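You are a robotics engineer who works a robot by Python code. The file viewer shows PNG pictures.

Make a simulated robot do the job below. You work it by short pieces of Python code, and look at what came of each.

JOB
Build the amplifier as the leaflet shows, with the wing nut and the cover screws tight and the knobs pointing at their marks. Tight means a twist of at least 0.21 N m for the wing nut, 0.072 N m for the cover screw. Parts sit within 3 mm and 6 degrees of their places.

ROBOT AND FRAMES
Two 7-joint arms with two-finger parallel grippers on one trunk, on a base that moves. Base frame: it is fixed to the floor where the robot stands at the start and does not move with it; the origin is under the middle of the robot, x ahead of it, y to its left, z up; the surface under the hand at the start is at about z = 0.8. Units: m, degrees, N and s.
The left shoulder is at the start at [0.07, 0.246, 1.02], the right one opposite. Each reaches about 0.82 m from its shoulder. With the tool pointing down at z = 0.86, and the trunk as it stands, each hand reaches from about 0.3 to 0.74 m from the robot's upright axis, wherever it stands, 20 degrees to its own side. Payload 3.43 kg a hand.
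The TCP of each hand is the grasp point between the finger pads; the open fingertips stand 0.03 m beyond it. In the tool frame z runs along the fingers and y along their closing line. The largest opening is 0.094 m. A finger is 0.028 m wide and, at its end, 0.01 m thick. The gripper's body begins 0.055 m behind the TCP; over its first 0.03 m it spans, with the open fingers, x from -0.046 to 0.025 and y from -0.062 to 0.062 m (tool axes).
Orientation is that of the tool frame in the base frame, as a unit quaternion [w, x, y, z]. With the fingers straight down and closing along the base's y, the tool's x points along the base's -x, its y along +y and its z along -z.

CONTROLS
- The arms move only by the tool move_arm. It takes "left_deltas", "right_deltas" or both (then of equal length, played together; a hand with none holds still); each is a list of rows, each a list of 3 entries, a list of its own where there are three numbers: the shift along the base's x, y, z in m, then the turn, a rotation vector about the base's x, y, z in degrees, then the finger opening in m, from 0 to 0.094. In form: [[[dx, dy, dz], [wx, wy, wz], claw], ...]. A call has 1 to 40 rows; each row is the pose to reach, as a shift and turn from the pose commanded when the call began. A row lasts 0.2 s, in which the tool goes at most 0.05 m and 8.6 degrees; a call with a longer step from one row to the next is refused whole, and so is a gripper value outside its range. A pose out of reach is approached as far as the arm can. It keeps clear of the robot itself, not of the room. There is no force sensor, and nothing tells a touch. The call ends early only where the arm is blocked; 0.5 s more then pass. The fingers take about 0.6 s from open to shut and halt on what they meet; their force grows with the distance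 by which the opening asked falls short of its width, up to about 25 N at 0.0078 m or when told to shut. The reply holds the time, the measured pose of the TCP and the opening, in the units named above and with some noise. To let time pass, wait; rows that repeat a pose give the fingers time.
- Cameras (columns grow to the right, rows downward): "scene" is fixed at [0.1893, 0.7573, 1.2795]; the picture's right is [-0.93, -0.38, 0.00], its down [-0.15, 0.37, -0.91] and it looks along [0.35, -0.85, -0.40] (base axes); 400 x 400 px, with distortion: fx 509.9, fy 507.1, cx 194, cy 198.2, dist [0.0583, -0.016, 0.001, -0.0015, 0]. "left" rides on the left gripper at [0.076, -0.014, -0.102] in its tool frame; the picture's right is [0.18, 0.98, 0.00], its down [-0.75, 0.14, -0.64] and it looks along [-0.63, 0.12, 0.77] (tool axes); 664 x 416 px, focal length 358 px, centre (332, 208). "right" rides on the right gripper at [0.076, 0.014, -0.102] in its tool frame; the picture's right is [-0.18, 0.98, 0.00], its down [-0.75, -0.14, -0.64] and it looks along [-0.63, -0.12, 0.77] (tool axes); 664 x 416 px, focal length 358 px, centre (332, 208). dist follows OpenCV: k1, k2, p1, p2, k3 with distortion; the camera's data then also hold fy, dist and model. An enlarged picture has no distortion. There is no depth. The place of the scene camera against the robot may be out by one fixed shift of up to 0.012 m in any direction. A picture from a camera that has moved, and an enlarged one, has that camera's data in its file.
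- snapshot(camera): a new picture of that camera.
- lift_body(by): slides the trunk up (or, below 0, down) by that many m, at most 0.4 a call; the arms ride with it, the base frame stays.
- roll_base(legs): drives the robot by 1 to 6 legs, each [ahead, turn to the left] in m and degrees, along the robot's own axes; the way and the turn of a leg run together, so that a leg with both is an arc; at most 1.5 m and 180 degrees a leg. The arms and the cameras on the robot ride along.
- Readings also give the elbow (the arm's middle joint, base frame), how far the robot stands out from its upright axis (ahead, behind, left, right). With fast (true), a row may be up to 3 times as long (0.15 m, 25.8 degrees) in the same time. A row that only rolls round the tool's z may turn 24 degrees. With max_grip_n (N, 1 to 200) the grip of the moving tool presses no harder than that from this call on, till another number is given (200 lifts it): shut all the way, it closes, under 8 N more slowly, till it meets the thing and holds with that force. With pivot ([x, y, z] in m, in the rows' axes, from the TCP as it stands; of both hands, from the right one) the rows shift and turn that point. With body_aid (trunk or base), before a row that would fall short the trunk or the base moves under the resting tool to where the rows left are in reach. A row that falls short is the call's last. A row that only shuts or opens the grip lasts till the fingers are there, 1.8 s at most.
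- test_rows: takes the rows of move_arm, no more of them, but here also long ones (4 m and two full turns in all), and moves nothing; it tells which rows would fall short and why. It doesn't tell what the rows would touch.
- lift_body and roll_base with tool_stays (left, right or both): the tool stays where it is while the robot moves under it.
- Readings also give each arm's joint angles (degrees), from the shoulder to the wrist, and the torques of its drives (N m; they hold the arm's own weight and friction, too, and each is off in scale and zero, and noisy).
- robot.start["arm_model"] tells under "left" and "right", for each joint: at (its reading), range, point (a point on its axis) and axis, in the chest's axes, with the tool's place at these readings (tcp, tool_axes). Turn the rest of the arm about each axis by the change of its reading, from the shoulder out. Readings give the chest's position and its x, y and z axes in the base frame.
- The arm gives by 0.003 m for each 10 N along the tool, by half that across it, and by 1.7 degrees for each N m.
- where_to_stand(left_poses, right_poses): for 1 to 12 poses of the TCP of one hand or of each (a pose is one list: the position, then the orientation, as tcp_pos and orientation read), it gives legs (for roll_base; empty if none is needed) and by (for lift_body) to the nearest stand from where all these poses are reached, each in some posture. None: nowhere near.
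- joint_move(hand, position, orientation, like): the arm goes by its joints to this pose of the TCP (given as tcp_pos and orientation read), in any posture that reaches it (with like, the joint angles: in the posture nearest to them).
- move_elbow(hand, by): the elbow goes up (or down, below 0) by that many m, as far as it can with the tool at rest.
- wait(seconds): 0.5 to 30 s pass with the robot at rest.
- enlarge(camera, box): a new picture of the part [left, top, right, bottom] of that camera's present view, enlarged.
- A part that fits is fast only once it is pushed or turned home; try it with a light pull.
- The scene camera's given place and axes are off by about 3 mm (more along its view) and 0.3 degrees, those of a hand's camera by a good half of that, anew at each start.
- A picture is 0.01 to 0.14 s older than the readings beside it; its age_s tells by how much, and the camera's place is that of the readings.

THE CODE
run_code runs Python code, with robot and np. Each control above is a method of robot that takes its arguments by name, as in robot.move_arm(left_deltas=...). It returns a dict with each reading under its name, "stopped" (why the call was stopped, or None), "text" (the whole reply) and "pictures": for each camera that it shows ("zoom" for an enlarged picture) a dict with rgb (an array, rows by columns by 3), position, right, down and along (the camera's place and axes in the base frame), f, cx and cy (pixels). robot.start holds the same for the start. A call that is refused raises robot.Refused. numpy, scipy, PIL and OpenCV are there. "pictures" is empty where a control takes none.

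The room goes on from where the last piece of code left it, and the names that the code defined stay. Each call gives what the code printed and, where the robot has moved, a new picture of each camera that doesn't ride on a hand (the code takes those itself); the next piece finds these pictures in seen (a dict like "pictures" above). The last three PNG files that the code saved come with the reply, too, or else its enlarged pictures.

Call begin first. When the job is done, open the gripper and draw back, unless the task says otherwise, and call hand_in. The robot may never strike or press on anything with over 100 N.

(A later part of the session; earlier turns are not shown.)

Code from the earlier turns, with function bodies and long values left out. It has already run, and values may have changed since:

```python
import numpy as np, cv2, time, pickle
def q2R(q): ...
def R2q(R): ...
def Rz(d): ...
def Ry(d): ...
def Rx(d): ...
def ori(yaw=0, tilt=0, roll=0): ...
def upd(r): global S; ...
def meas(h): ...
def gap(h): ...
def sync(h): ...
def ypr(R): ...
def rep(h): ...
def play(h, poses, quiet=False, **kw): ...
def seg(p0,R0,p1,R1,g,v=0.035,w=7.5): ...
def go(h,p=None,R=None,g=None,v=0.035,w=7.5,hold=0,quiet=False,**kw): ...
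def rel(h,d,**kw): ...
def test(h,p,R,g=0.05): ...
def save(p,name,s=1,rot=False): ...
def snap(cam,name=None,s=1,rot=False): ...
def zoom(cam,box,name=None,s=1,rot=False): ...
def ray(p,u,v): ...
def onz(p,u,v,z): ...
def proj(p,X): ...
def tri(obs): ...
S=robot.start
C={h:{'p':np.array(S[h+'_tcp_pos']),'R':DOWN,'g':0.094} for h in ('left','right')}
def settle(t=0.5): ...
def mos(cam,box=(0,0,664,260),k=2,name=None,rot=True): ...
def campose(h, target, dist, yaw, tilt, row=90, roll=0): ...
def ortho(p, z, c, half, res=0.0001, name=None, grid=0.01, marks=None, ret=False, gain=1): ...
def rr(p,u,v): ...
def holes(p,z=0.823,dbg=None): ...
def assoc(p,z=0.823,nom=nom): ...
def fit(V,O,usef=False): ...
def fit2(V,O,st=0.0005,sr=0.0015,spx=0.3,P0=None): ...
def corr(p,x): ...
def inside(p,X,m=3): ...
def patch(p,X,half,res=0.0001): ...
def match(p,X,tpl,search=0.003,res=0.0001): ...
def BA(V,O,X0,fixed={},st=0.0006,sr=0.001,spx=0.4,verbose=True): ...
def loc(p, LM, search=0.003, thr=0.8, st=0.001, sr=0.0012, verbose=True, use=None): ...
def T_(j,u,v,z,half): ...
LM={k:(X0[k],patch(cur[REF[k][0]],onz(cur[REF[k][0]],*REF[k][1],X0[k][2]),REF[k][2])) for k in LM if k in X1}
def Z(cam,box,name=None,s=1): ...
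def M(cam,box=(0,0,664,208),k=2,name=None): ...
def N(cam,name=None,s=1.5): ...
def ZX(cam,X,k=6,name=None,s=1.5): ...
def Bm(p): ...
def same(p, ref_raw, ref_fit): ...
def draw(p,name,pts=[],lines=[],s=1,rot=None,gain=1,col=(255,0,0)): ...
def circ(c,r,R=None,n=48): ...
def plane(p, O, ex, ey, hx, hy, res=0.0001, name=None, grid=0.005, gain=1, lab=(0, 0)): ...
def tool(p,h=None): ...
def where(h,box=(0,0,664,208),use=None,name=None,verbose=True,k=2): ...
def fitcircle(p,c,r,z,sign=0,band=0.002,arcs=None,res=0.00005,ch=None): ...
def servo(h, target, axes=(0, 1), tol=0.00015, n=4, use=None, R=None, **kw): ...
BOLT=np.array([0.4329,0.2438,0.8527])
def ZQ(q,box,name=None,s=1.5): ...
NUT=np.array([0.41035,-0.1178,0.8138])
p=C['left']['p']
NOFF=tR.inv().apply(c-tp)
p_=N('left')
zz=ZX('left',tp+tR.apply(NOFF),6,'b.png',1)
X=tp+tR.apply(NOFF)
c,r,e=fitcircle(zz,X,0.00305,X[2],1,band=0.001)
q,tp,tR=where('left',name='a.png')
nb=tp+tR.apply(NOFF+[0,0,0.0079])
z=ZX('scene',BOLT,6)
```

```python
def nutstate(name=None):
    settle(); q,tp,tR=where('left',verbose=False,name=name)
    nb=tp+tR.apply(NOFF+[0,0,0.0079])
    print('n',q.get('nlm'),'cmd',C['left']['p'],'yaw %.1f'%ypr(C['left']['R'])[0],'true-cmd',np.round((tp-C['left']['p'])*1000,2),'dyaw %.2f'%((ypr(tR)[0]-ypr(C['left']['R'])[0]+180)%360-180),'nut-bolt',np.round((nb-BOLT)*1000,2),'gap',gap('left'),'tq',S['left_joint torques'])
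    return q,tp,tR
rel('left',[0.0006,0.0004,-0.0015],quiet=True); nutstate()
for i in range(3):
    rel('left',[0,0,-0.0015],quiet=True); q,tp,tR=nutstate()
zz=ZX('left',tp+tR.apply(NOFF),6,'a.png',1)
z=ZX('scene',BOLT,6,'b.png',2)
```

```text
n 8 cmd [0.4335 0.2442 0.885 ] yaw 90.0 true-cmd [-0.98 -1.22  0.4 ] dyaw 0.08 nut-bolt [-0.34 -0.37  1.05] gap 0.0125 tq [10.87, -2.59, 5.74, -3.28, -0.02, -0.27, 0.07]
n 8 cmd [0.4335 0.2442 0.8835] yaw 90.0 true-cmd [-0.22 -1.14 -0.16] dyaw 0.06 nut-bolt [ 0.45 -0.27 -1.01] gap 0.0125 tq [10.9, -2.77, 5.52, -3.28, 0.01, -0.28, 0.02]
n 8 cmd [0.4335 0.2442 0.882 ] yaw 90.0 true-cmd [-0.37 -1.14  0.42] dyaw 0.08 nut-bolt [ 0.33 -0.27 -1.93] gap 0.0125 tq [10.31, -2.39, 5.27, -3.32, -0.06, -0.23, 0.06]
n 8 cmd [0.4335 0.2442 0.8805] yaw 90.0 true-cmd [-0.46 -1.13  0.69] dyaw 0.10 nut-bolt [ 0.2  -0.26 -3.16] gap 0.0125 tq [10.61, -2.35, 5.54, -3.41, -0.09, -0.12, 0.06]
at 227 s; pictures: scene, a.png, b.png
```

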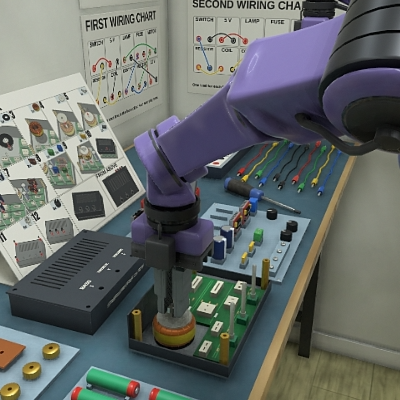

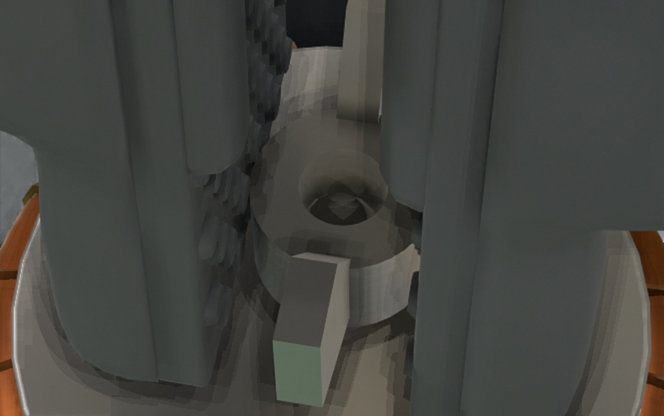

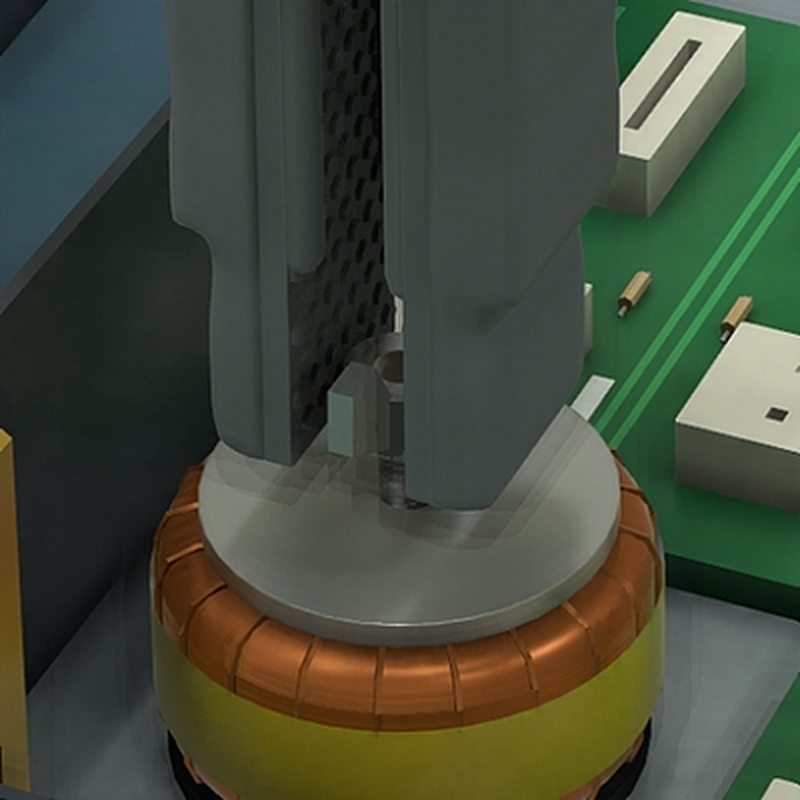

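```python
for i in range(6):
    rel('left',[0,0.0001 if i<2 else 0,-0.001],quiet=True); q,tp,tR=nutstate()
    if tp[2]-C['left']['p'][2]>0.0013: break
zz=ZX('left',tp+tR.apply(NOFF),6,'a.png',1)
z=ZX('scene',BOLT,6,'b.png',2)
```

```text
n 8 cmd [0.4335 0.2443 0.8795] yaw 90.0 true-cmd [-0.58 -1.26  0.46] dyaw 0.07 nut-bolt [ 0.12 -0.29 -4.39] gap 0.0125 tq [10.76, -2.73, 5.55, -3.38, -0.03, -0.22, 0.03]
n 7 cmd [0.4335 0.2444 0.8785] yaw 90.0 true-cmd [-0.54 -1.35  0.33] dyaw 0.09 nut-bolt [ 0.15 -0.27 -5.52] gap 0.0125 tq [10.69, -2.48, 5.55, -3.24, -0.04, -0.22, 0.05]
n 7 cmd [0.4335 0.2444 0.8775] yaw 90.0 true-cmd [-0.6  -1.28  0.21] dyaw 0.10 nut-bolt [ 0.04 -0.21 -6.64] gap 0.0125 tq [10.61, -2.79, 5.54, -3.46, -0.06, -0.15, 0.06]
n 7 cmd [0.4335 0.2444 0.8765] yaw 90.0 true-cmd [-0.81 -1.12 -0.18] dyaw 0.13 nut-bolt [-0.22 -0.06 -8.03] gap 0.0125 tq [11.35, -2.6, 5.96, -3.56, -0.07, -0.08, 0.03]
n 7 cmd [0.4335 0.2444 0.8755] yaw 90.0 true-cmd [-0.78 -1.11  0.8 ] dyaw 0.13 nut-bolt [-0.2  -0.06 -8.05] gap 0.0125 tq [10.47, -2.5, 5.04, -3.88, -0.38, -0.07, 0.03]
n 7 cmd [0.4335 0.2444 0.8745] yaw 90.0 true-cmd [-0.91 -1.12  1.77] dyaw 0.13 nut-bolt [-0.23 -0.05 -8.08] gap 0.0125 tq [9.57, -2.69, 4.62, -2.57, -0.06, -0.04, 0.05]
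at 233 s; pictures: scene, a.png, b.png
```

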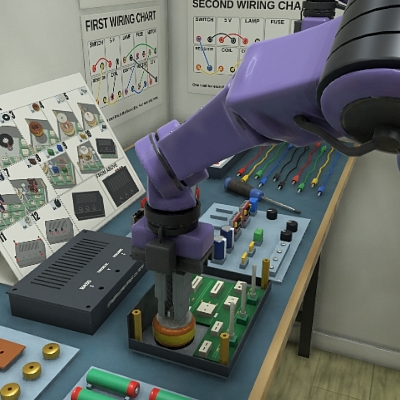

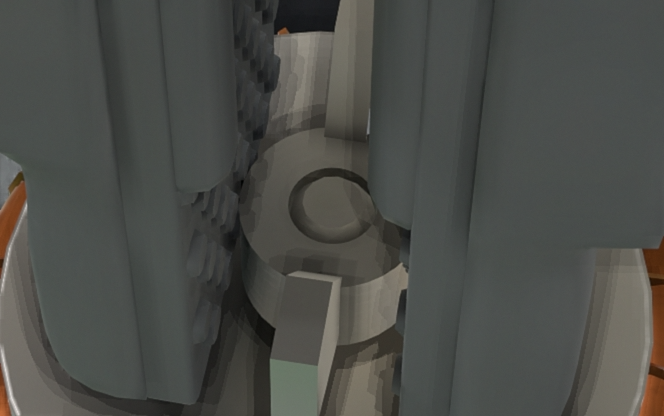

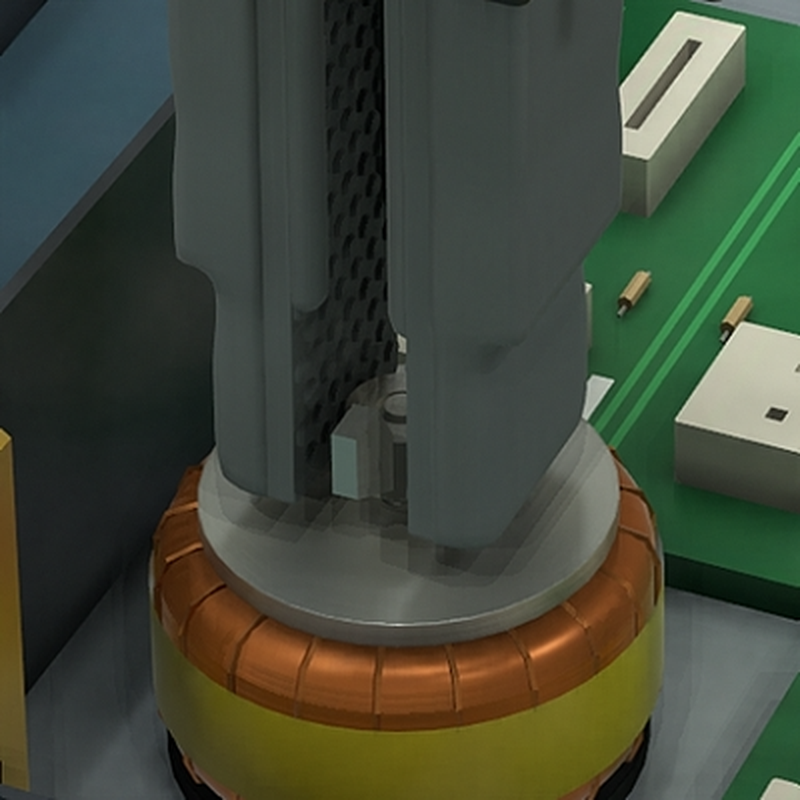

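```python
h8=r'''
def chassis_check(keys=('so_FL','so_FR','so_BL','so_BR','h_f1a','h_tb','h_m1')):
    out={}
    for k in keys:
        if k not in LM: continue
        X,t=LM[k]; z=ZX('scene',X,6); uv,sc=match(z,X,t,0.004)
        if sc>0.7: out[k]=np.round((onz(z,*uv,X[2])-X)[:2]*1000,2)
    print('chassis',{k:list(map(float,v)) for k,v in out.items()}); return out
'''
open('helpers.py','a').write(h8); exec(h8)
chassis_check(('so_FL','so_FR','h_f1a','h_tb'))
rel('left',[0,0,0.0005],quiet=True)
for yaw in (60,30,0,-30):
    go('left',C['left']['p']-[0,0,0.0001],ori(yaw,0),quiet=True); q,tp,tR=nutstate()
zz=ZX('left',tp+tR.apply(NOFF),6,'a.png',1)
chassis_check(('so_FL','so_FR','h_f1a','h_tb'))
z=ZX('scene',BOLT,6,'b.png',2)
```

```text
chassis {'so_FL': [0.06, 0.2], 'so_FR': [-0.22, 0.07], 'h_f1a': [0.01, 0.09], 'h_tb': [0.07, 0.09]}
n 8 cmd [0.4335 0.2444 0.8749] yaw 60.0 true-cmd [-0.53 -0.72  1.08] dyaw 0.31 nut-bolt [ 0.05  0.28 -8.37] gap 0.0119 tq [10.57, -2.62, 6.03, -3.44, -0.34, 0.02, 0.02]
n 9 cmd [0.4335 0.2444 0.8748] yaw 30.0 true-cmd [-0.71 -0.7   1.11] dyaw 0.20 nut-bolt [ 0.21  0.23 -8.44] gap 0.0116 tq [10.31, -2.65, 6.22, -1.72, -0.01, -0.21, 0.03]
n 14 cmd [0.4335 0.2444 0.8747] yaw 0.0 true-cmd [-0.77 -0.58  1.09] dyaw 0.13 nut-bolt [ 0.25  0.07 -8.56] gap 0.0116 tq [10.15, -2.68, 6.52, -1.58, 0.0, -0.2, 0.02]
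n 23 cmd [0.4335 0.2444 0.8746] yaw -30.0 true-cmd [-0.66 -0.52  1.19] dyaw 0.24 nut-bolt [ 0.31 -0.11 -8.56] gap 0.0116 tq [10.88, -2.5, 6.76, -1.41, -0.3, -0.78, 0.03]
chassis {'so_FL': [0.07, 0.2], 'so_FR': [-0.26, 0.13], 'h_f1a': [0.04, 0.1], 'h_tb': [0.06, 0.09]}
at 241 s; pictures: scene, a.png, b.png
```

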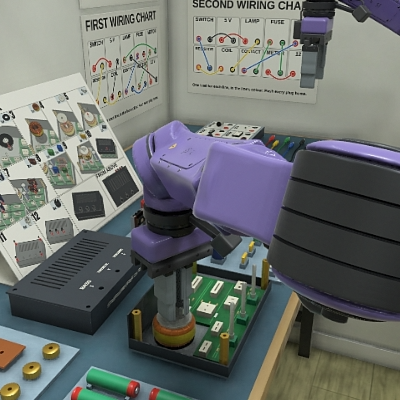

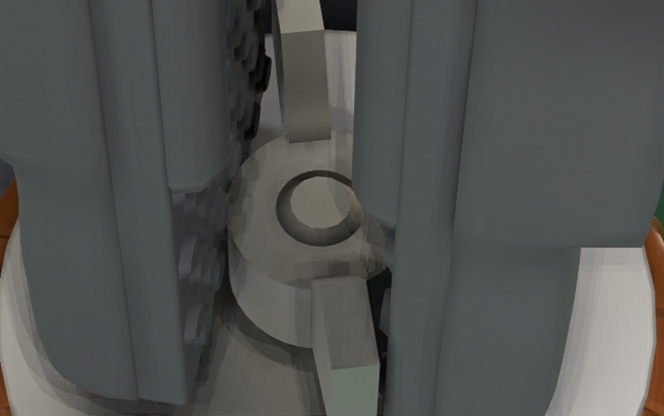

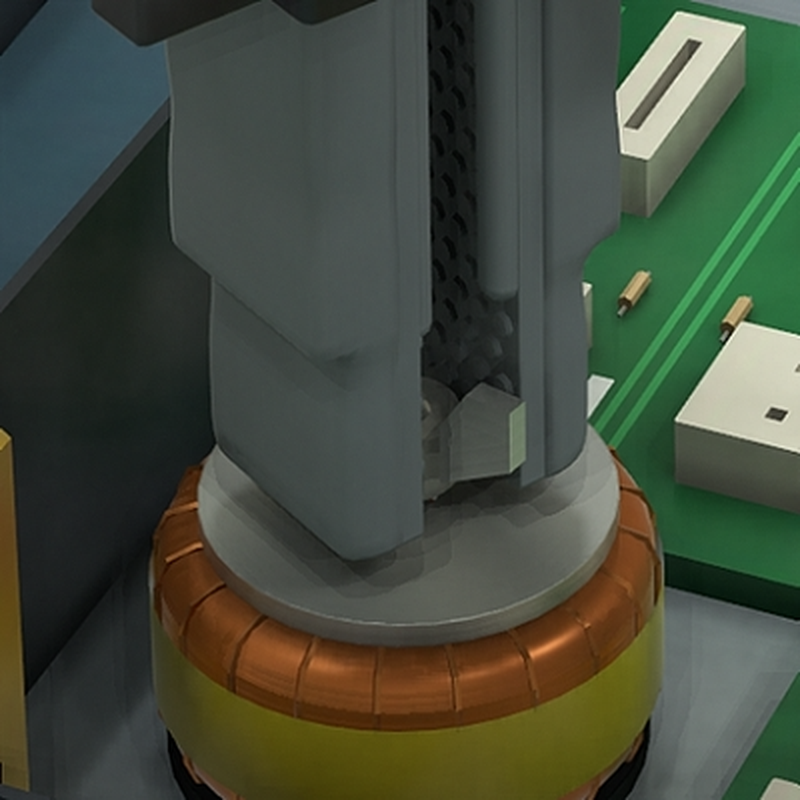

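```python
for yaw in (-60,-90):
    go('left',C['left']['p']-[0,0,0.0001],ori(yaw,0),quiet=True); q,tp,tR=nutstate()
print(S['left_elbow'],S['left_joint angles'])
go('left',g=0.04,hold=1,quiet=True); q,tp,tR=nutstate()
def nutlook(name='a.png',name2='b.png'):
    q,tp,tR=where('left',verbose=False)
    zz=same(ZX('left',BOLT,6),q['raw'],q)
    ortho(zz,BOLT[2],BOLT,0.02,0.00005,name,grid=0.005,gain=1.4)
    z=ZX('scene',BOLT,6); d=BOLT-z['position']; d[2]=0; d/=np.linalg.norm(d); ex=np.cross(d,[0,0,1])
    plane(z,[BOLT[0],BOLT[1],0.85],ex,(0,0,1),0.025,0.02,0.00006,name2,lab=(0,850),gain=1.4)
    return zz
zz=nutlook()
```

```text
n 15 cmd [0.4335 0.2444 0.8745] yaw -60.0 true-cmd [-0.56 -0.48  1.25] dyaw 0.13 nut-bolt [ 0.18 -0.34 -8.6 ] gap 0.0116 tq [10.48, -1.8, 6.5, -2.28, -0.73, -0.86, -0.01]
n 8 cmd [0.4335 0.2444 0.8744] yaw -90.0 true-cmd [-0.39 -0.56  1.09] dyaw 0.17 nut-bolt [ 0.06 -0.48 -8.86] gap 0.0116 tq [10.63, -1.29, 6.66, -2.31, -0.84, -0.98, -0.03]
[0.2062, 0.4897, 1.107] [128.6, 61.3, 54.9, 119.7, -44.6, -97.5, -8.6]
n 6 cmd [0.4335 0.2444 0.8744] yaw -90.0 true-cmd [-0.06  0.56  0.05] dyaw 0.15 nut-bolt [ 0.65  0.77 -9.9 ] gap 0.0399 tq [11.18, -2.74, 7.83, -0.94, -0.07, -0.3, 0.04]
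at 246 s; pictures: scene, a.png, b.png
```

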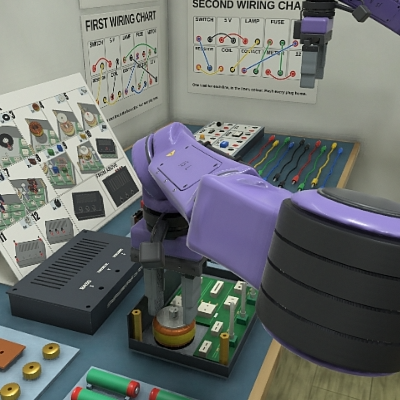

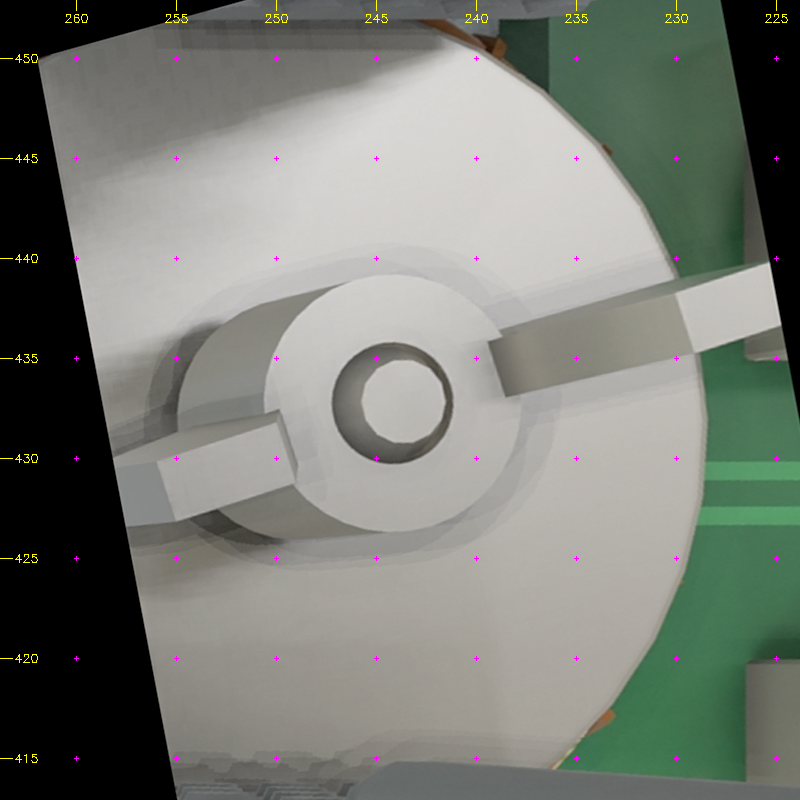

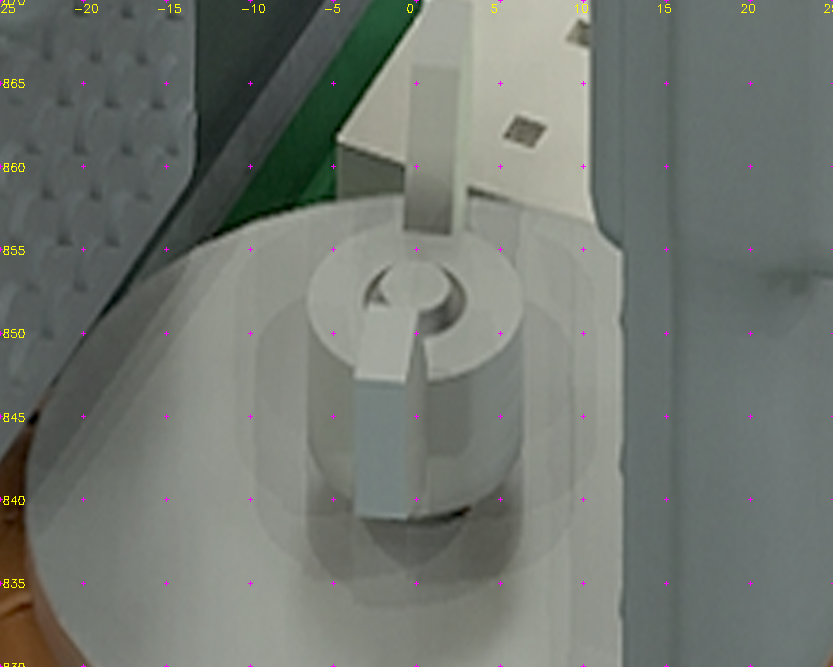

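```python
def turnto(h,yaw,p=None,w=20,**kw):
    y0=C[h].get('yaw',ypr(C[h]['R'])[0]); y1=ypr(C[h]['R'])[0]
    y0=y1+360*round((y0-y1)/360)
    n=int(np.ceil(abs(yaw-y0)/w-1e-6)) or 1; p0=C[h]['p']; p=p0 if p is None else np.array(p)
    r=play(h,[(p0+(p-p0)*k/n,ori(y0+(yaw-y0)*k/n,0),C[h]['g']) for k in range(1,n+1)],quiet=True,**kw)
    C[h]['yaw']=yaw; return r
def tq(h,n=3):
    a=[]
    for i in range(n): settle(); a.append(S[h+'_joint torques'])
    return np.mean(a,0)
PN=np.array([0.4333,0.2440,0.8728])
def stroke(steps=(45,0,-45,-90),lim=0.0155):
    go('left',g=0.04,hold=1,quiet=True); turnto('left',90,PN+[0.0002,0.0005,0]); go('left',g=0.0135,hold=2,quiet=True,max_grip_n=25)
    print('closed',gap('left'))
    for y in steps:
        turnto('left',y,PN+[0,0.0006*y/90,0],w=12); t=tq('left',2)
        print('  yaw',y,'gap',gap('left'),'tq',np.round(t,2),'stopped',S['stopped'])
        if gap('left')>lim: return False
    return True
C['left']['yaw']=-90
stroke()
go('left',g=0.04,hold=1,quiet=True); zz=nutlook()
```

```text
closed 0.0142
  yaw 45 gap 0.0133 tq [10.82 -3.31  6.71 -2.46 -0.02 -0.17  0.04] stopped None
  yaw 0 gap 0.0135 tq [11.1  -3.16  6.98 -1.87 -0.06 -0.33  0.06] stopped None
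  yaw -45 gap 0.0135 tq [11.14 -3.02  7.39 -1.25 -0.08 -0.32  0.04] stopped None
  yaw -90 gap 0.0135 tq [11.25 -2.57  7.79 -1.22 -0.16 -0.32  0.03] stopped None
at 261 s; pictures: scene, a.png, b.png
```

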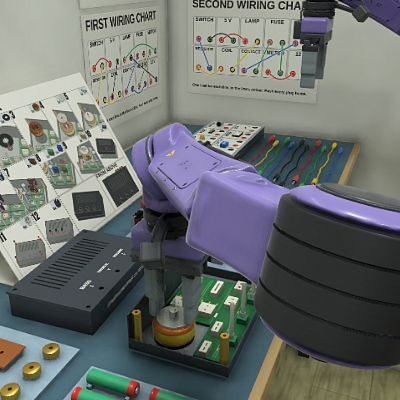

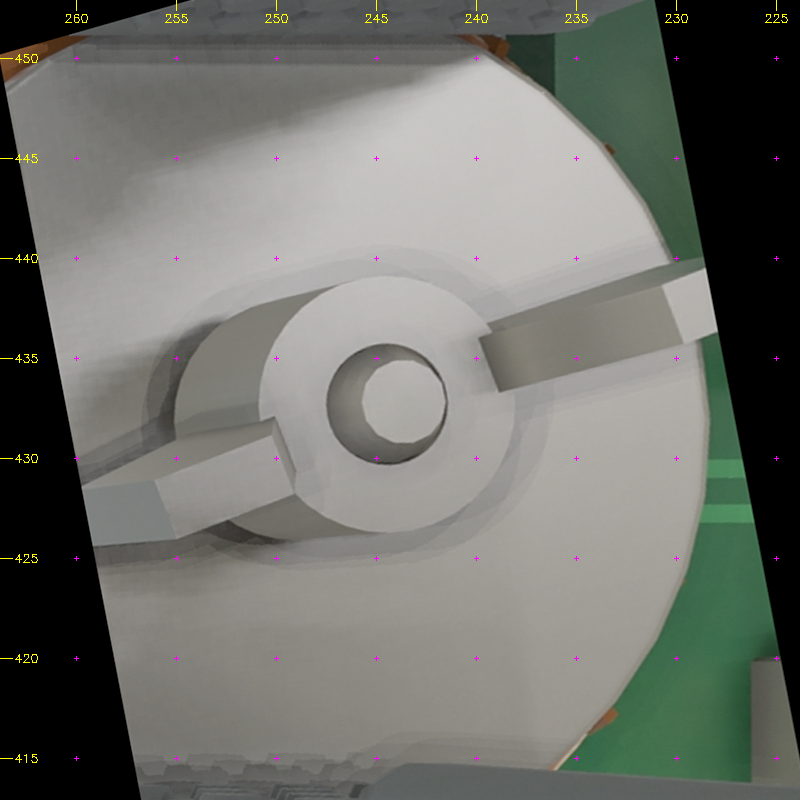

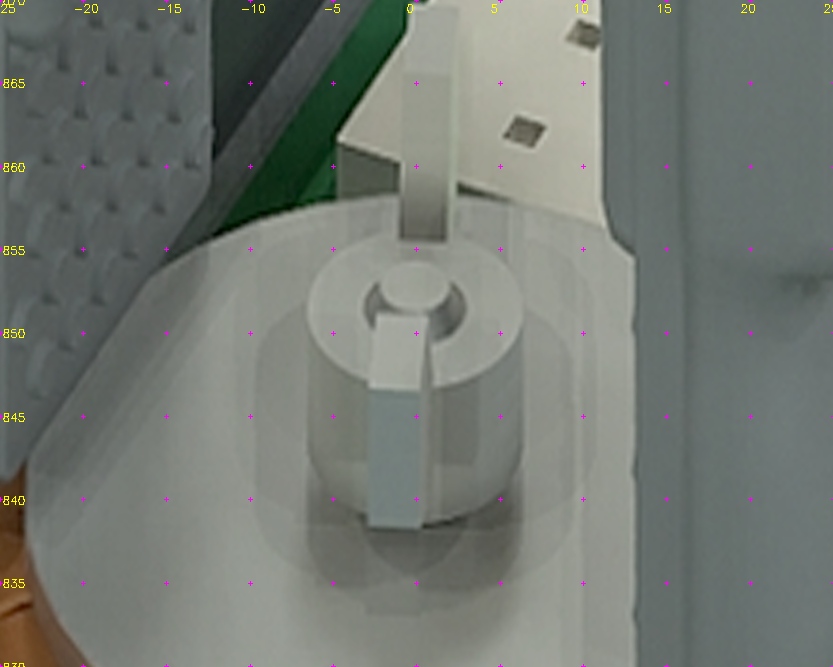

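```python
def stroke(steps=(60,30,0,-30,-60,-90),lim=0.0148,F=10):
    go('left',g=0.04,hold=1,quiet=True); turnto('left',90,PN+[0.0002,0.0005,0]); go('left',g=0.0135,hold=3,quiet=True,max_grip_n=F)
    log=[gap('left')]
    for y in steps:
        turnto('left',y,PN+[0,0.0006*y/90,0],w=10); settle(); t=S['left_joint torques'][6]
        log.append((y,gap('left'),t))
        if gap('left')>lim or abs(t-0.04)>0.12 or S['stopped']: print(log); return False
    print(log); return True
for i in range(5):
    if not stroke(): break
else:
    go('left',g=0.04,hold=1,quiet=True); zz=nutlook()
```

```text
[0.0145, (60, 0.0136, 0.04), (30, 0.0136, 0.06), (0, 0.0136, 0.0), (-30, 0.0136, 0.06), (-60, 0.0137, 0.06), (-90, 0.0136, 0.05)]
[0.0151, (60, 0.0133, 0.04), (30, 0.0137, 0.06), (0, 0.0139, 0.07), (-30, 0.0139, 0.06), (-60, 0.0139, 0.04), (-90, 0.0139, 0.05)]
[0.0143, (60, 0.0131, 0.06), (30, 0.0132, 0.06), (0, 0.0133, 0.03), (-30, 0.0134, 0.05), (-60, 0.0134, 0.04), (-90, 0.0135, 0.06)]
[0.0135, (60, 0.0137, 0.05), (30, 0.0137, 0.06), (0, 0.0137, 0.02), (-30, 0.0136, 0.06), (-60, 0.0136, 0.03), (-90, 0.0138, 0.04)]
[0.015, (60, 0.0159, -0.01)]
at 333 s; pictures: scene
```

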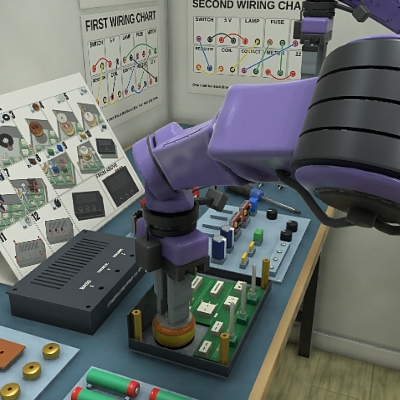

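```python
print(np.round(tq('left',4),3))
for y in (50,40,30):
    turnto('left',y,PN+[0,0.0006*y/90,0],w=5); t=tq('left',4)
    q,tp,tR=where('left',verbose=False)
    print(y,gap('left'),np.round(t,3),'dyaw %.2f'%(ypr(tR)[0]-y),np.round((tp-C['left']['p'])*1000,2))
    if gap('left')>0.019: break
chassis_check(('so_FL','so_FR','h_f1a','h_tb'))
zz=nutlook()
```

```text
[10.903 -2.963  6.568 -2.438 -0.015 -0.262  0.042]
50 0.0138 [10.922 -2.995  6.632 -2.258  0.012 -0.225  0.01 ] dyaw 0.41 [-0.3  -0.17  0.24]
40 0.0137 [10.82  -3.118  6.748 -2.262 -0.06  -0.32   0.005] dyaw 0.05 [-0.44 -0.41  0.12]
30 0.0138 [10.862 -3.14   7.032 -1.94  -0.018 -0.285  0.01 ] dyaw 0.27 [-0.39 -0.18  0.21]
chassis {'so_FL': [0.09, 0.22], 'so_FR': [-0.23, 0.09], 'h_f1a': [0.05, 0.14], 'h_tb': [0.06, 0.11]}
at 344 s; pictures: scene, a.png, b.png
```

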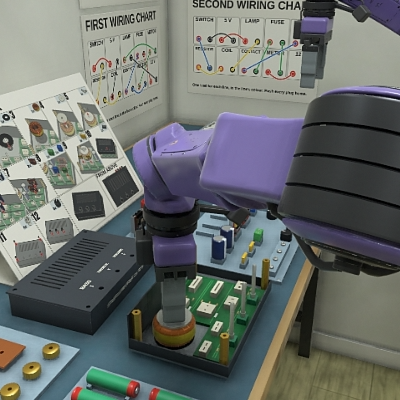

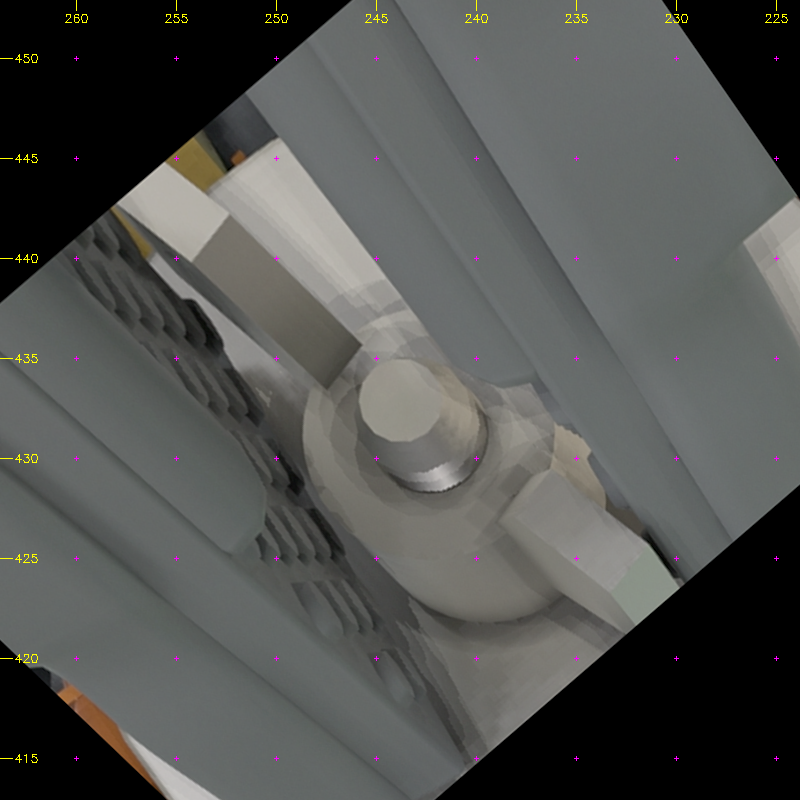

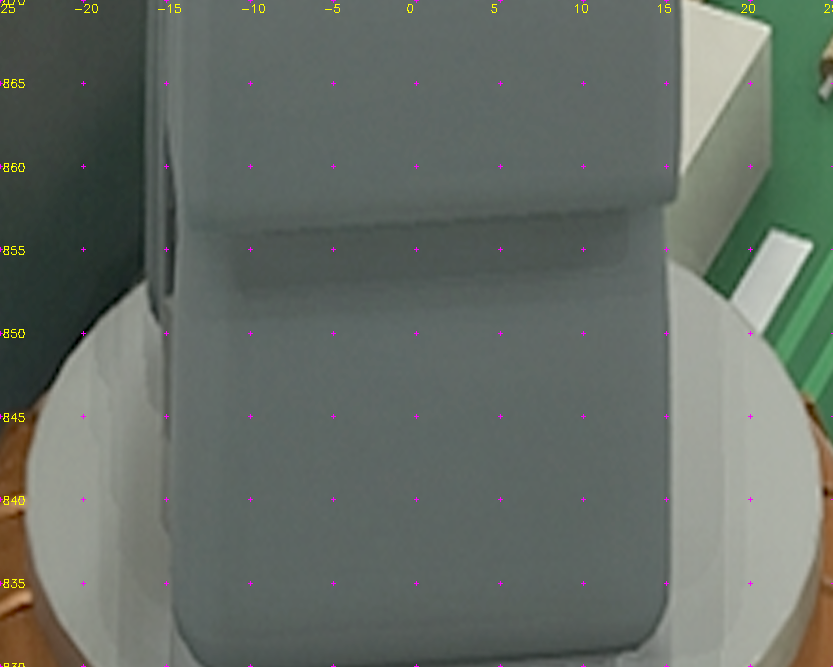

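```python
def run(steps,lim=0.0152):
    log=[]
    for y in steps:
        turnto('left',y,PN+[0,0.0006*y/90,0],w=10); t=tq('left',2)[6]
        log.append((y,gap('left'),round(t,3)))
        if (gap('left')>lim and t<-0.01) or gap('left')>0.018 or abs(t-0.04)>0.12 or S['stopped']: print(log); return False
    print(log); return True
def back(F=10):
    go('left',g=0.04,hold=1,quiet=True); turnto('left',90,PN+[0.0002,0.0005,0]); go('left',g=0.0135,hold=3,quiet=True,max_grip_n=F); settle()
ok=run((0,-30,-60,-90))
for i in range(3):
    if not ok: break
    back(); ok=run((70,50,30,10,-10,-30,-50,-70,-90))
chassis_check(('so_FL','so_FR','h_f1a','h_tb'))
zz=nutlook()
```

```text
[(0, 0.0138, np.float64(0.02)), (-30, 0.0137, np.float64(0.03)), (-60, 0.0138, np.float64(0.045)), (-90, 0.0137, np.float64(0.06))]
[(70, 0.0133, np.float64(0.04)), (50, 0.0139, np.float64(0.025)), (30, 0.0139, np.float64(0.025)), (10, 0.014, np.float64(0.015)), (-10, 0.014, np.float64(-0.005)), (-30, 0.0143, np.float64(0.015)), (-50, 0.0142, np.float64(0.015)), (-70, 0.0145, np.float64(-0.015)), (-90, 0.0146, np.float64(-0.07))]
[(70, 0.0148, np.float64(-0.05)), (50, 0.0151, np.float64(-0.065)), (30, 0.0153, np.float64(-0.12))]
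chassis {'so_FL': [0.12, 0.24], 'so_FR': [-0.24, 0.1], 'h_f1a': [0.07, 0.14], 'h_tb': [0.06, 0.12]}
at 389 s; pictures: scene, a.png, b.png
```

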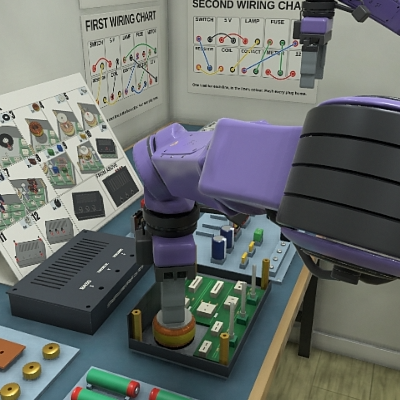

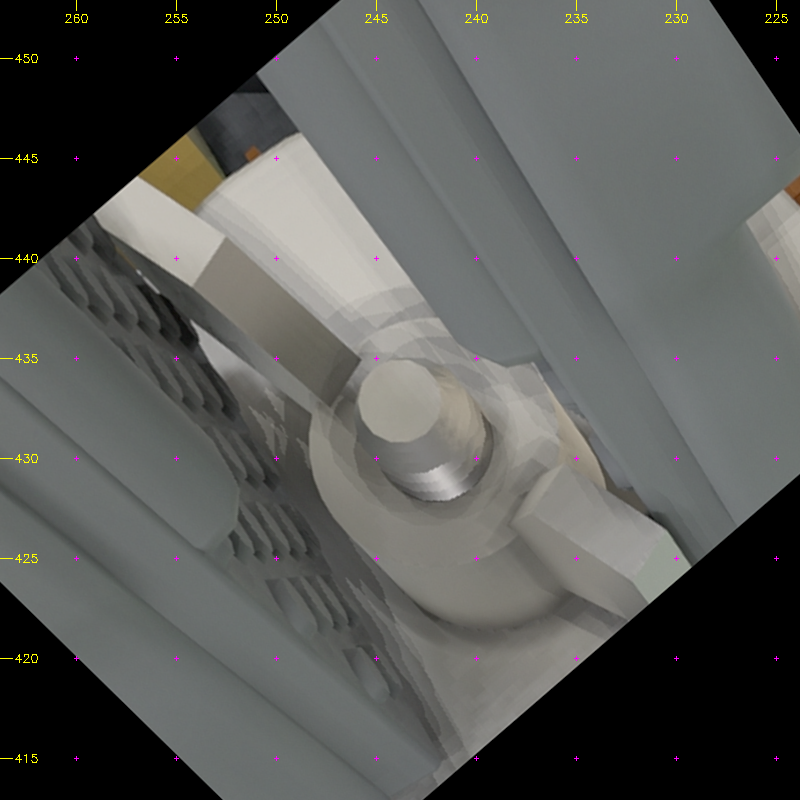

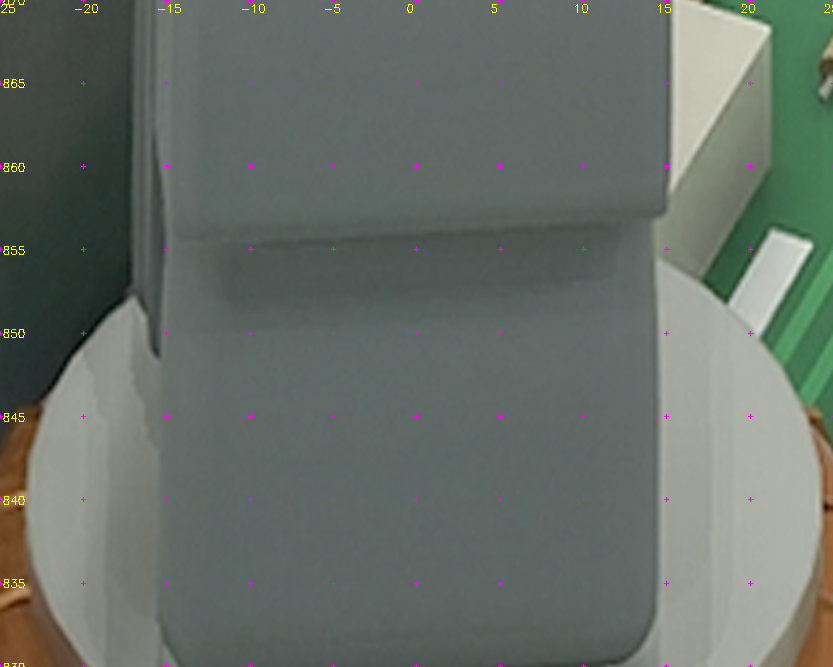

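```python
for y in (15,0,-15,-30,-45,-60,-75,-90):
    turnto('left',y,PN+[0,0.0006*y/90,0],w=5,max_grip_n=18); t=tq('left',4)[6]
    q,tp,tR=where('left',verbose=False)
    print(y,gap('left'),'T',round(0.045-t,3),'dyaw %.2f'%(ypr(tR)[0]-y),np.round((tp-C['left']['p'])*1000,2))
    o=chassis_check(('so_FL','so_FR'))
    if 0.045-t>0.31 or any(np.abs(v).max()>0.8 for v in o.values()): break
zz=nutlook()
```

```text
15 0.0158 T 0.145 dyaw 0.14 [0.42 0.31 0.26]
chassis {'so_FL': [0.11, 0.24], 'so_FR': [-0.24, 0.11]}
0 0.0159 T 0.178 dyaw 0.40 [0.71 0.16 0.45]
chassis {'so_FL': [0.08, 0.23], 'so_FR': [-0.26, 0.12]}
-15 0.0162 T 0.192 dyaw 0.52 [0.75 0.05 0.89]
chassis {'so_FL': [0.05, 0.24]}
-30 0.0164 T 0.208 dyaw 0.36 [ 0.93 -0.33  0.95]
chassis {'so_FL': [0.06, 0.24]}
-45 0.0163 T 0.233 dyaw 0.42 [ 0.77 -0.66  0.94]
chassis {'so_FL': [0.06, 0.25]}
-60 0.0159 T 0.262 dyaw 0.40 [ 0.68 -1.14  1.08]
chassis {'so_FL': [0.05, 0.26]}
-75 0.0158 T 0.248 dyaw 0.33 [ 0.44 -1.47  1.04]
chassis {'so_FL': [0.03, 0.27]}
-90 0.0171 T 0.408 dyaw 0.77 [ 0.16 -1.79  1.1 ]
chassis {'so_FL': [0.03, 0.28]}
at 415 s; pictures: scene, a.png, b.png
```

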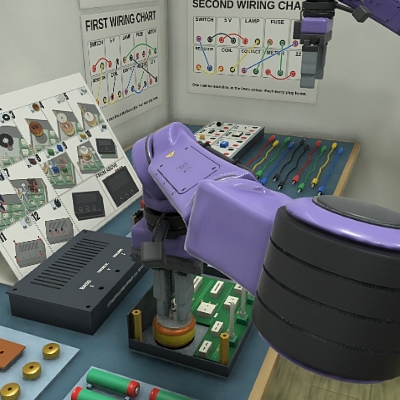

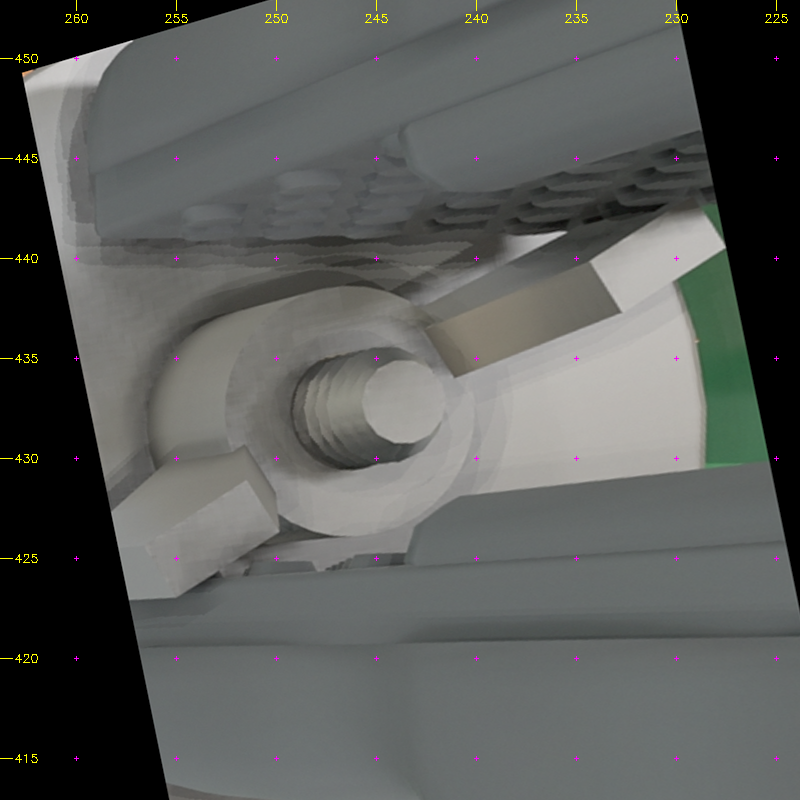

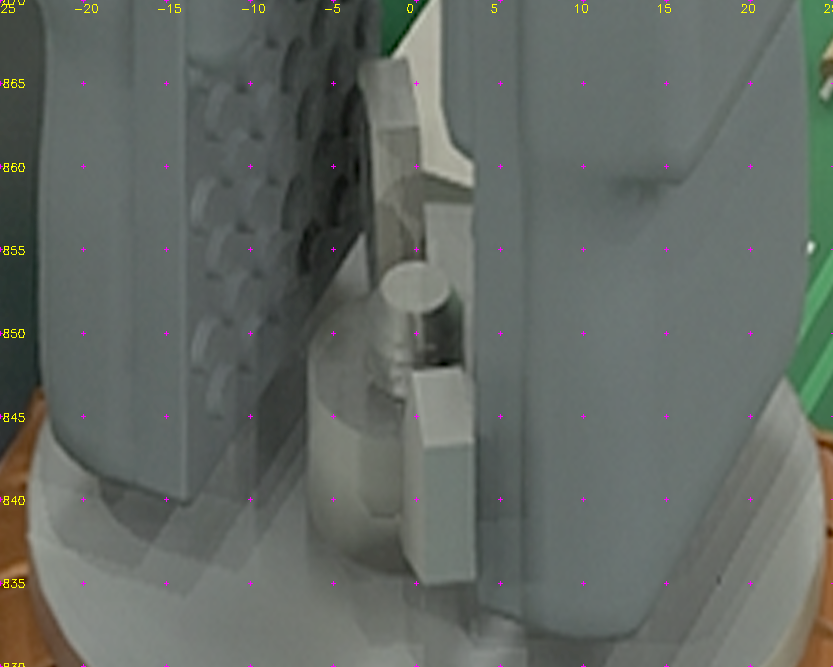

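```python
go('left',g=0.04,hold=2,quiet=True); settle()
rel('left',[0,0,0.03],v=0.01); turnto('left',0,[0.4333,0.2440,0.94]); settle()
zz=nutlook()
chassis_check()
print(S['left_joint angles'],S['left_elbow'])
```

```text
left t=417.6 p [0.4319 0.2445 0.9034] ytr [-89.84  -0.08  -0.24] gap 0.0398 err mm [-1.4  1.1  0.6] deg [0.08 0.24 0.16] stopped: None
Traceback (most recent call last):
  File "code53", line 3, in <module>
    rel('left',[0,0,0.03],v=0.01); turnto('left',0,[0.4333,0.2440,0.94]); settle()
                                   ~~~~~~^^^^^^^^^^^^^^^^^^^^^^^^^^^^^^^
  File "code48", line 6, in turnto
    r=play(h,[(p0+(p-p0)*k/n,ori(y0+(yaw-y0)*k/n,0),C[h]['g']) for k in range(1,n+1)],quiet=True,**kw)
Refused: row 1 steps farther than a row can; nothing moved
at 418 s; pictures: scene
```

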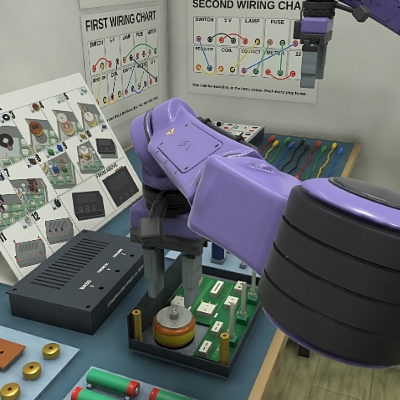

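```python
go('left',[0.4333,0.2440,0.94],ori(0,0)); settle()
zz=nutlook()
chassis_check()
go('left',[0.4476,0.0312,0.95],g=0.03); go('left',[0.4476,0.0312,0.91]); settle()
q,tp,tR=where('left')
zz=same(ZX('left',[0.4476,0.012,0.845],3),q['raw'],q)
ortho(zz,0.8507,(0.4476,0.012),(0.022,0.04),0.00008,'c.png',grid=0.005)
```

```text
left t=420.5 p [0.4333 0.2458 0.9387] ytr [-0.11  0.   -0.11] gap 0.0398 err mm [ 0.   1.8 -1.3] deg [-0.11  0.   -0.11] stopped: None
chassis {'so_FL': [0.02, 0.29], 'so_FR': [-0.32, 0.17], 'so_BL': [0.16, 0.14], 'so_BR': [-0.17, 0.59], 'h_f1a': [-0.01, 0.2], 'h_tb': [-0.03, 0.16], 'h_m1': [-0.06, 0.37]}
left t=423.0 p [0.4474 0.032  0.9505] ytr [-0.11 -0.    0.  ] gap 0.0302 err mm [-0.2  0.8  0.5] deg [ 0.    0.   -0.11] stopped: None
left t=423.9 p [0.4481 0.0326 0.9107] ytr [-0.23 -0.    0.  ] gap 0.0302 err mm [0.5 1.4 0.7] deg [ 0.    0.   -0.23] stopped: None
loc n=22/22 med 0.18 px dpos mm [-0.43 -0.87  0.2 ] deg [-0.05  0.07  0.01]
 true tcp [0.4476 0.0319 0.9101] -cmd mm [-0.02  0.74  0.1 ] ytr [-0.1 -0.   0.1]
at 424 s; pictures: scene, a.png, b.png, c.png
```

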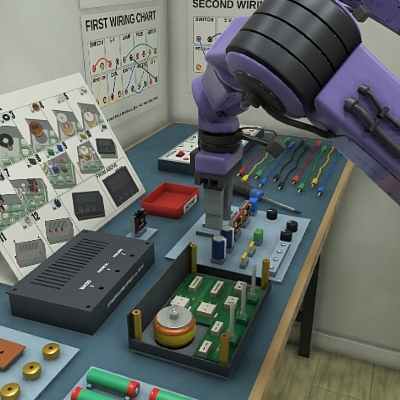

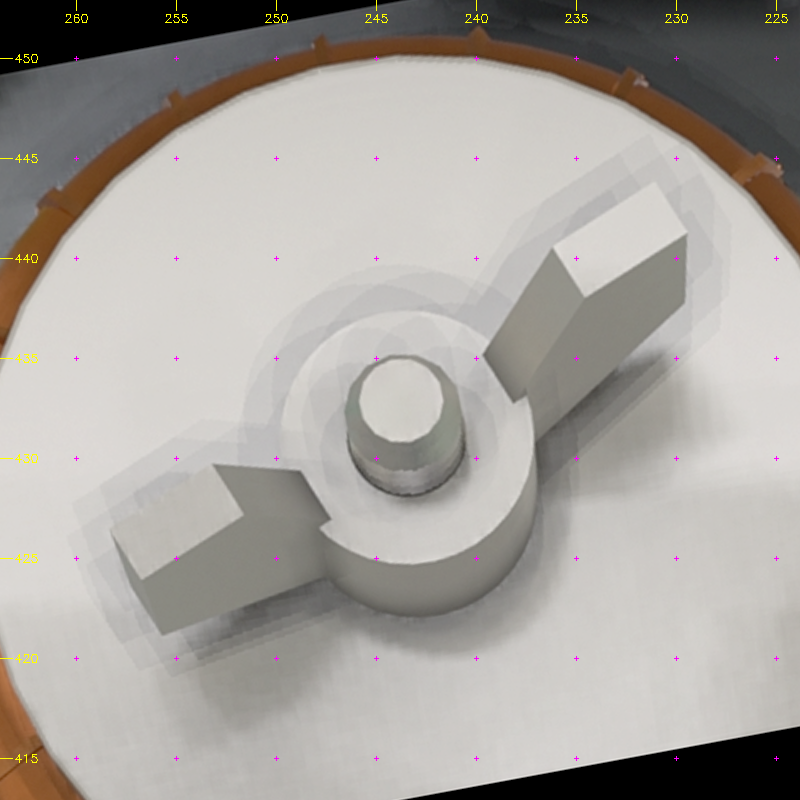

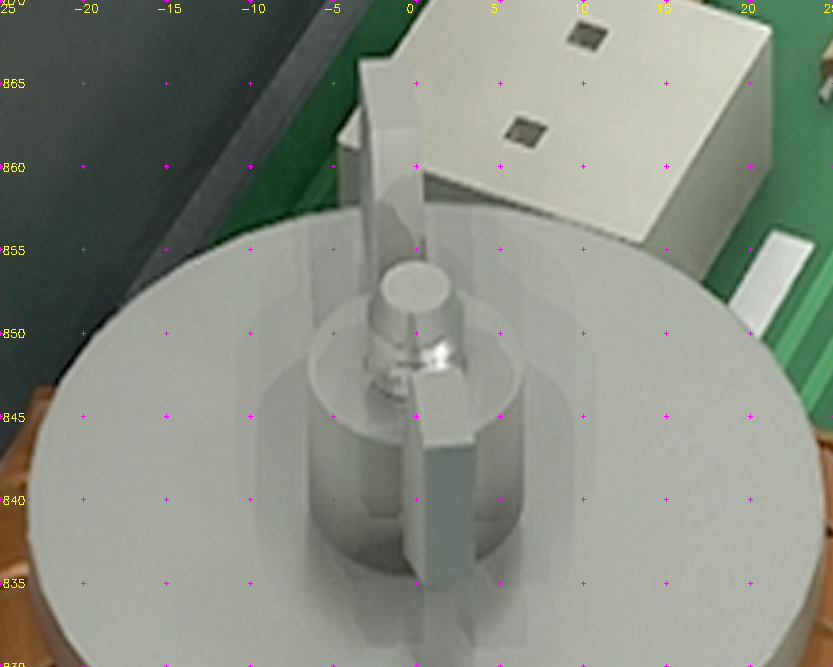

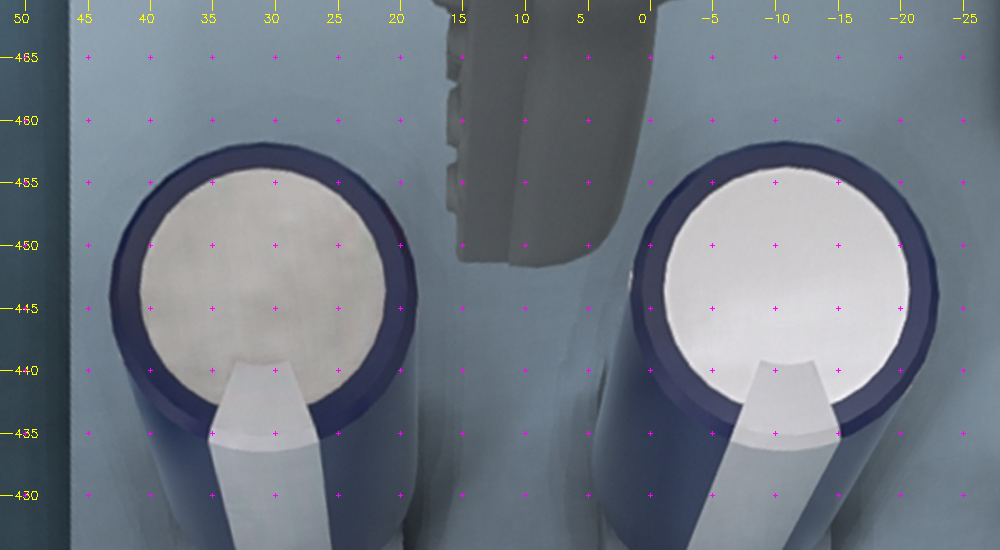

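```python
h9=r'''
def look(h,X,k=6,use=None,verbose=False,name=None):
    q,tp,tR=where(h,use=use,verbose=verbose)
    zz=ZX(h,X,k,name)
    if 'nlm' in q: zz=same(zz,q['raw'],q)
    return q,zz,tp,tR
def approach(h,target,R=None,dz=0.004,v=0.004,use=None,n=3,tol=0.0002,F=None):
    # come down to the target (true TCP) from dz above, correcting the aim between tries
    target=np.array(target,float)
    for i in range(n):
        settle(); q,tp,tR=where(h,use=use,verbose=False); d=target-tp
        print('  appr n=%s off mm'%q.get('nlm'),np.round(d*1000,2),'ytr',np.round(ypr(tR),2))
        if np.abs(d[:2]).max()<tol or i==n-1 or 'nlm' not in q: break
        p=C[h]['p']+d
        go(h,p+[0,0,dz],quiet=True); go(h,p,v=v/2,quiet=True)
    return q,tp,tR
'''
open('helpers.py','a').write(h9); exec(h9)
c,r,e=fitcircle(zz,(0.4464,0.031),0.0098,0.8507,-1,arcs=[(-140,140)],band=0.001); print(c,r,e); CAP1=c
c,r,e=fitcircle(zz,(0.4464,-0.0109),0.0098,0.8507,-1,arcs=[(-140,140)],band=0.001); print(c,r,e); CAP2=c
go('left',[CAP1[0],CAP1[1]-0.0006,0.885],g=0.030,v=0.01); go('left',[CAP1[0],CAP1[1]-0.0006,0.8627],v=0.006)
LM.pop('t_c1')
q,tp,tR=approach('left',[CAP1[0],CAP1[1],0.8627])
save(q,'a.png',1,True)
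```

```text
[0.4463 0.031  0.8507] 0.009792595486012023 0.001301062072959179
[ 0.4464 -0.0109  0.8507] 0.009798258234011622 0.001266098677108786
left t=425.6 p [0.4457 0.0308 0.8844] ytr [-0.23  0.   -0.11] gap 0.0302 err mm [-0.6  0.4 -0.6] deg [-0.11  0.   -0.23] stopped: None
left t=426.9 p [0.4473 0.0301 0.863 ] ytr [-0.23  0.   -0.11] gap 0.0302 err mm [ 1.  -0.3  0.3] deg [-0.11  0.   -0.23] stopped: None
  appr n=17 off mm [-0.17  0.3  -0.49] ytr [-0.07  0.07  0.11]
  appr n=16 off mm [ 1.03  0.18 -0.22] ytr [-0.07  0.04  0.11]
  appr n=16 off mm [-0.94 -0.58  0.45] ytr [-0.05  0.08  0.12]
at 431 s; pictures: scene, a.png
```

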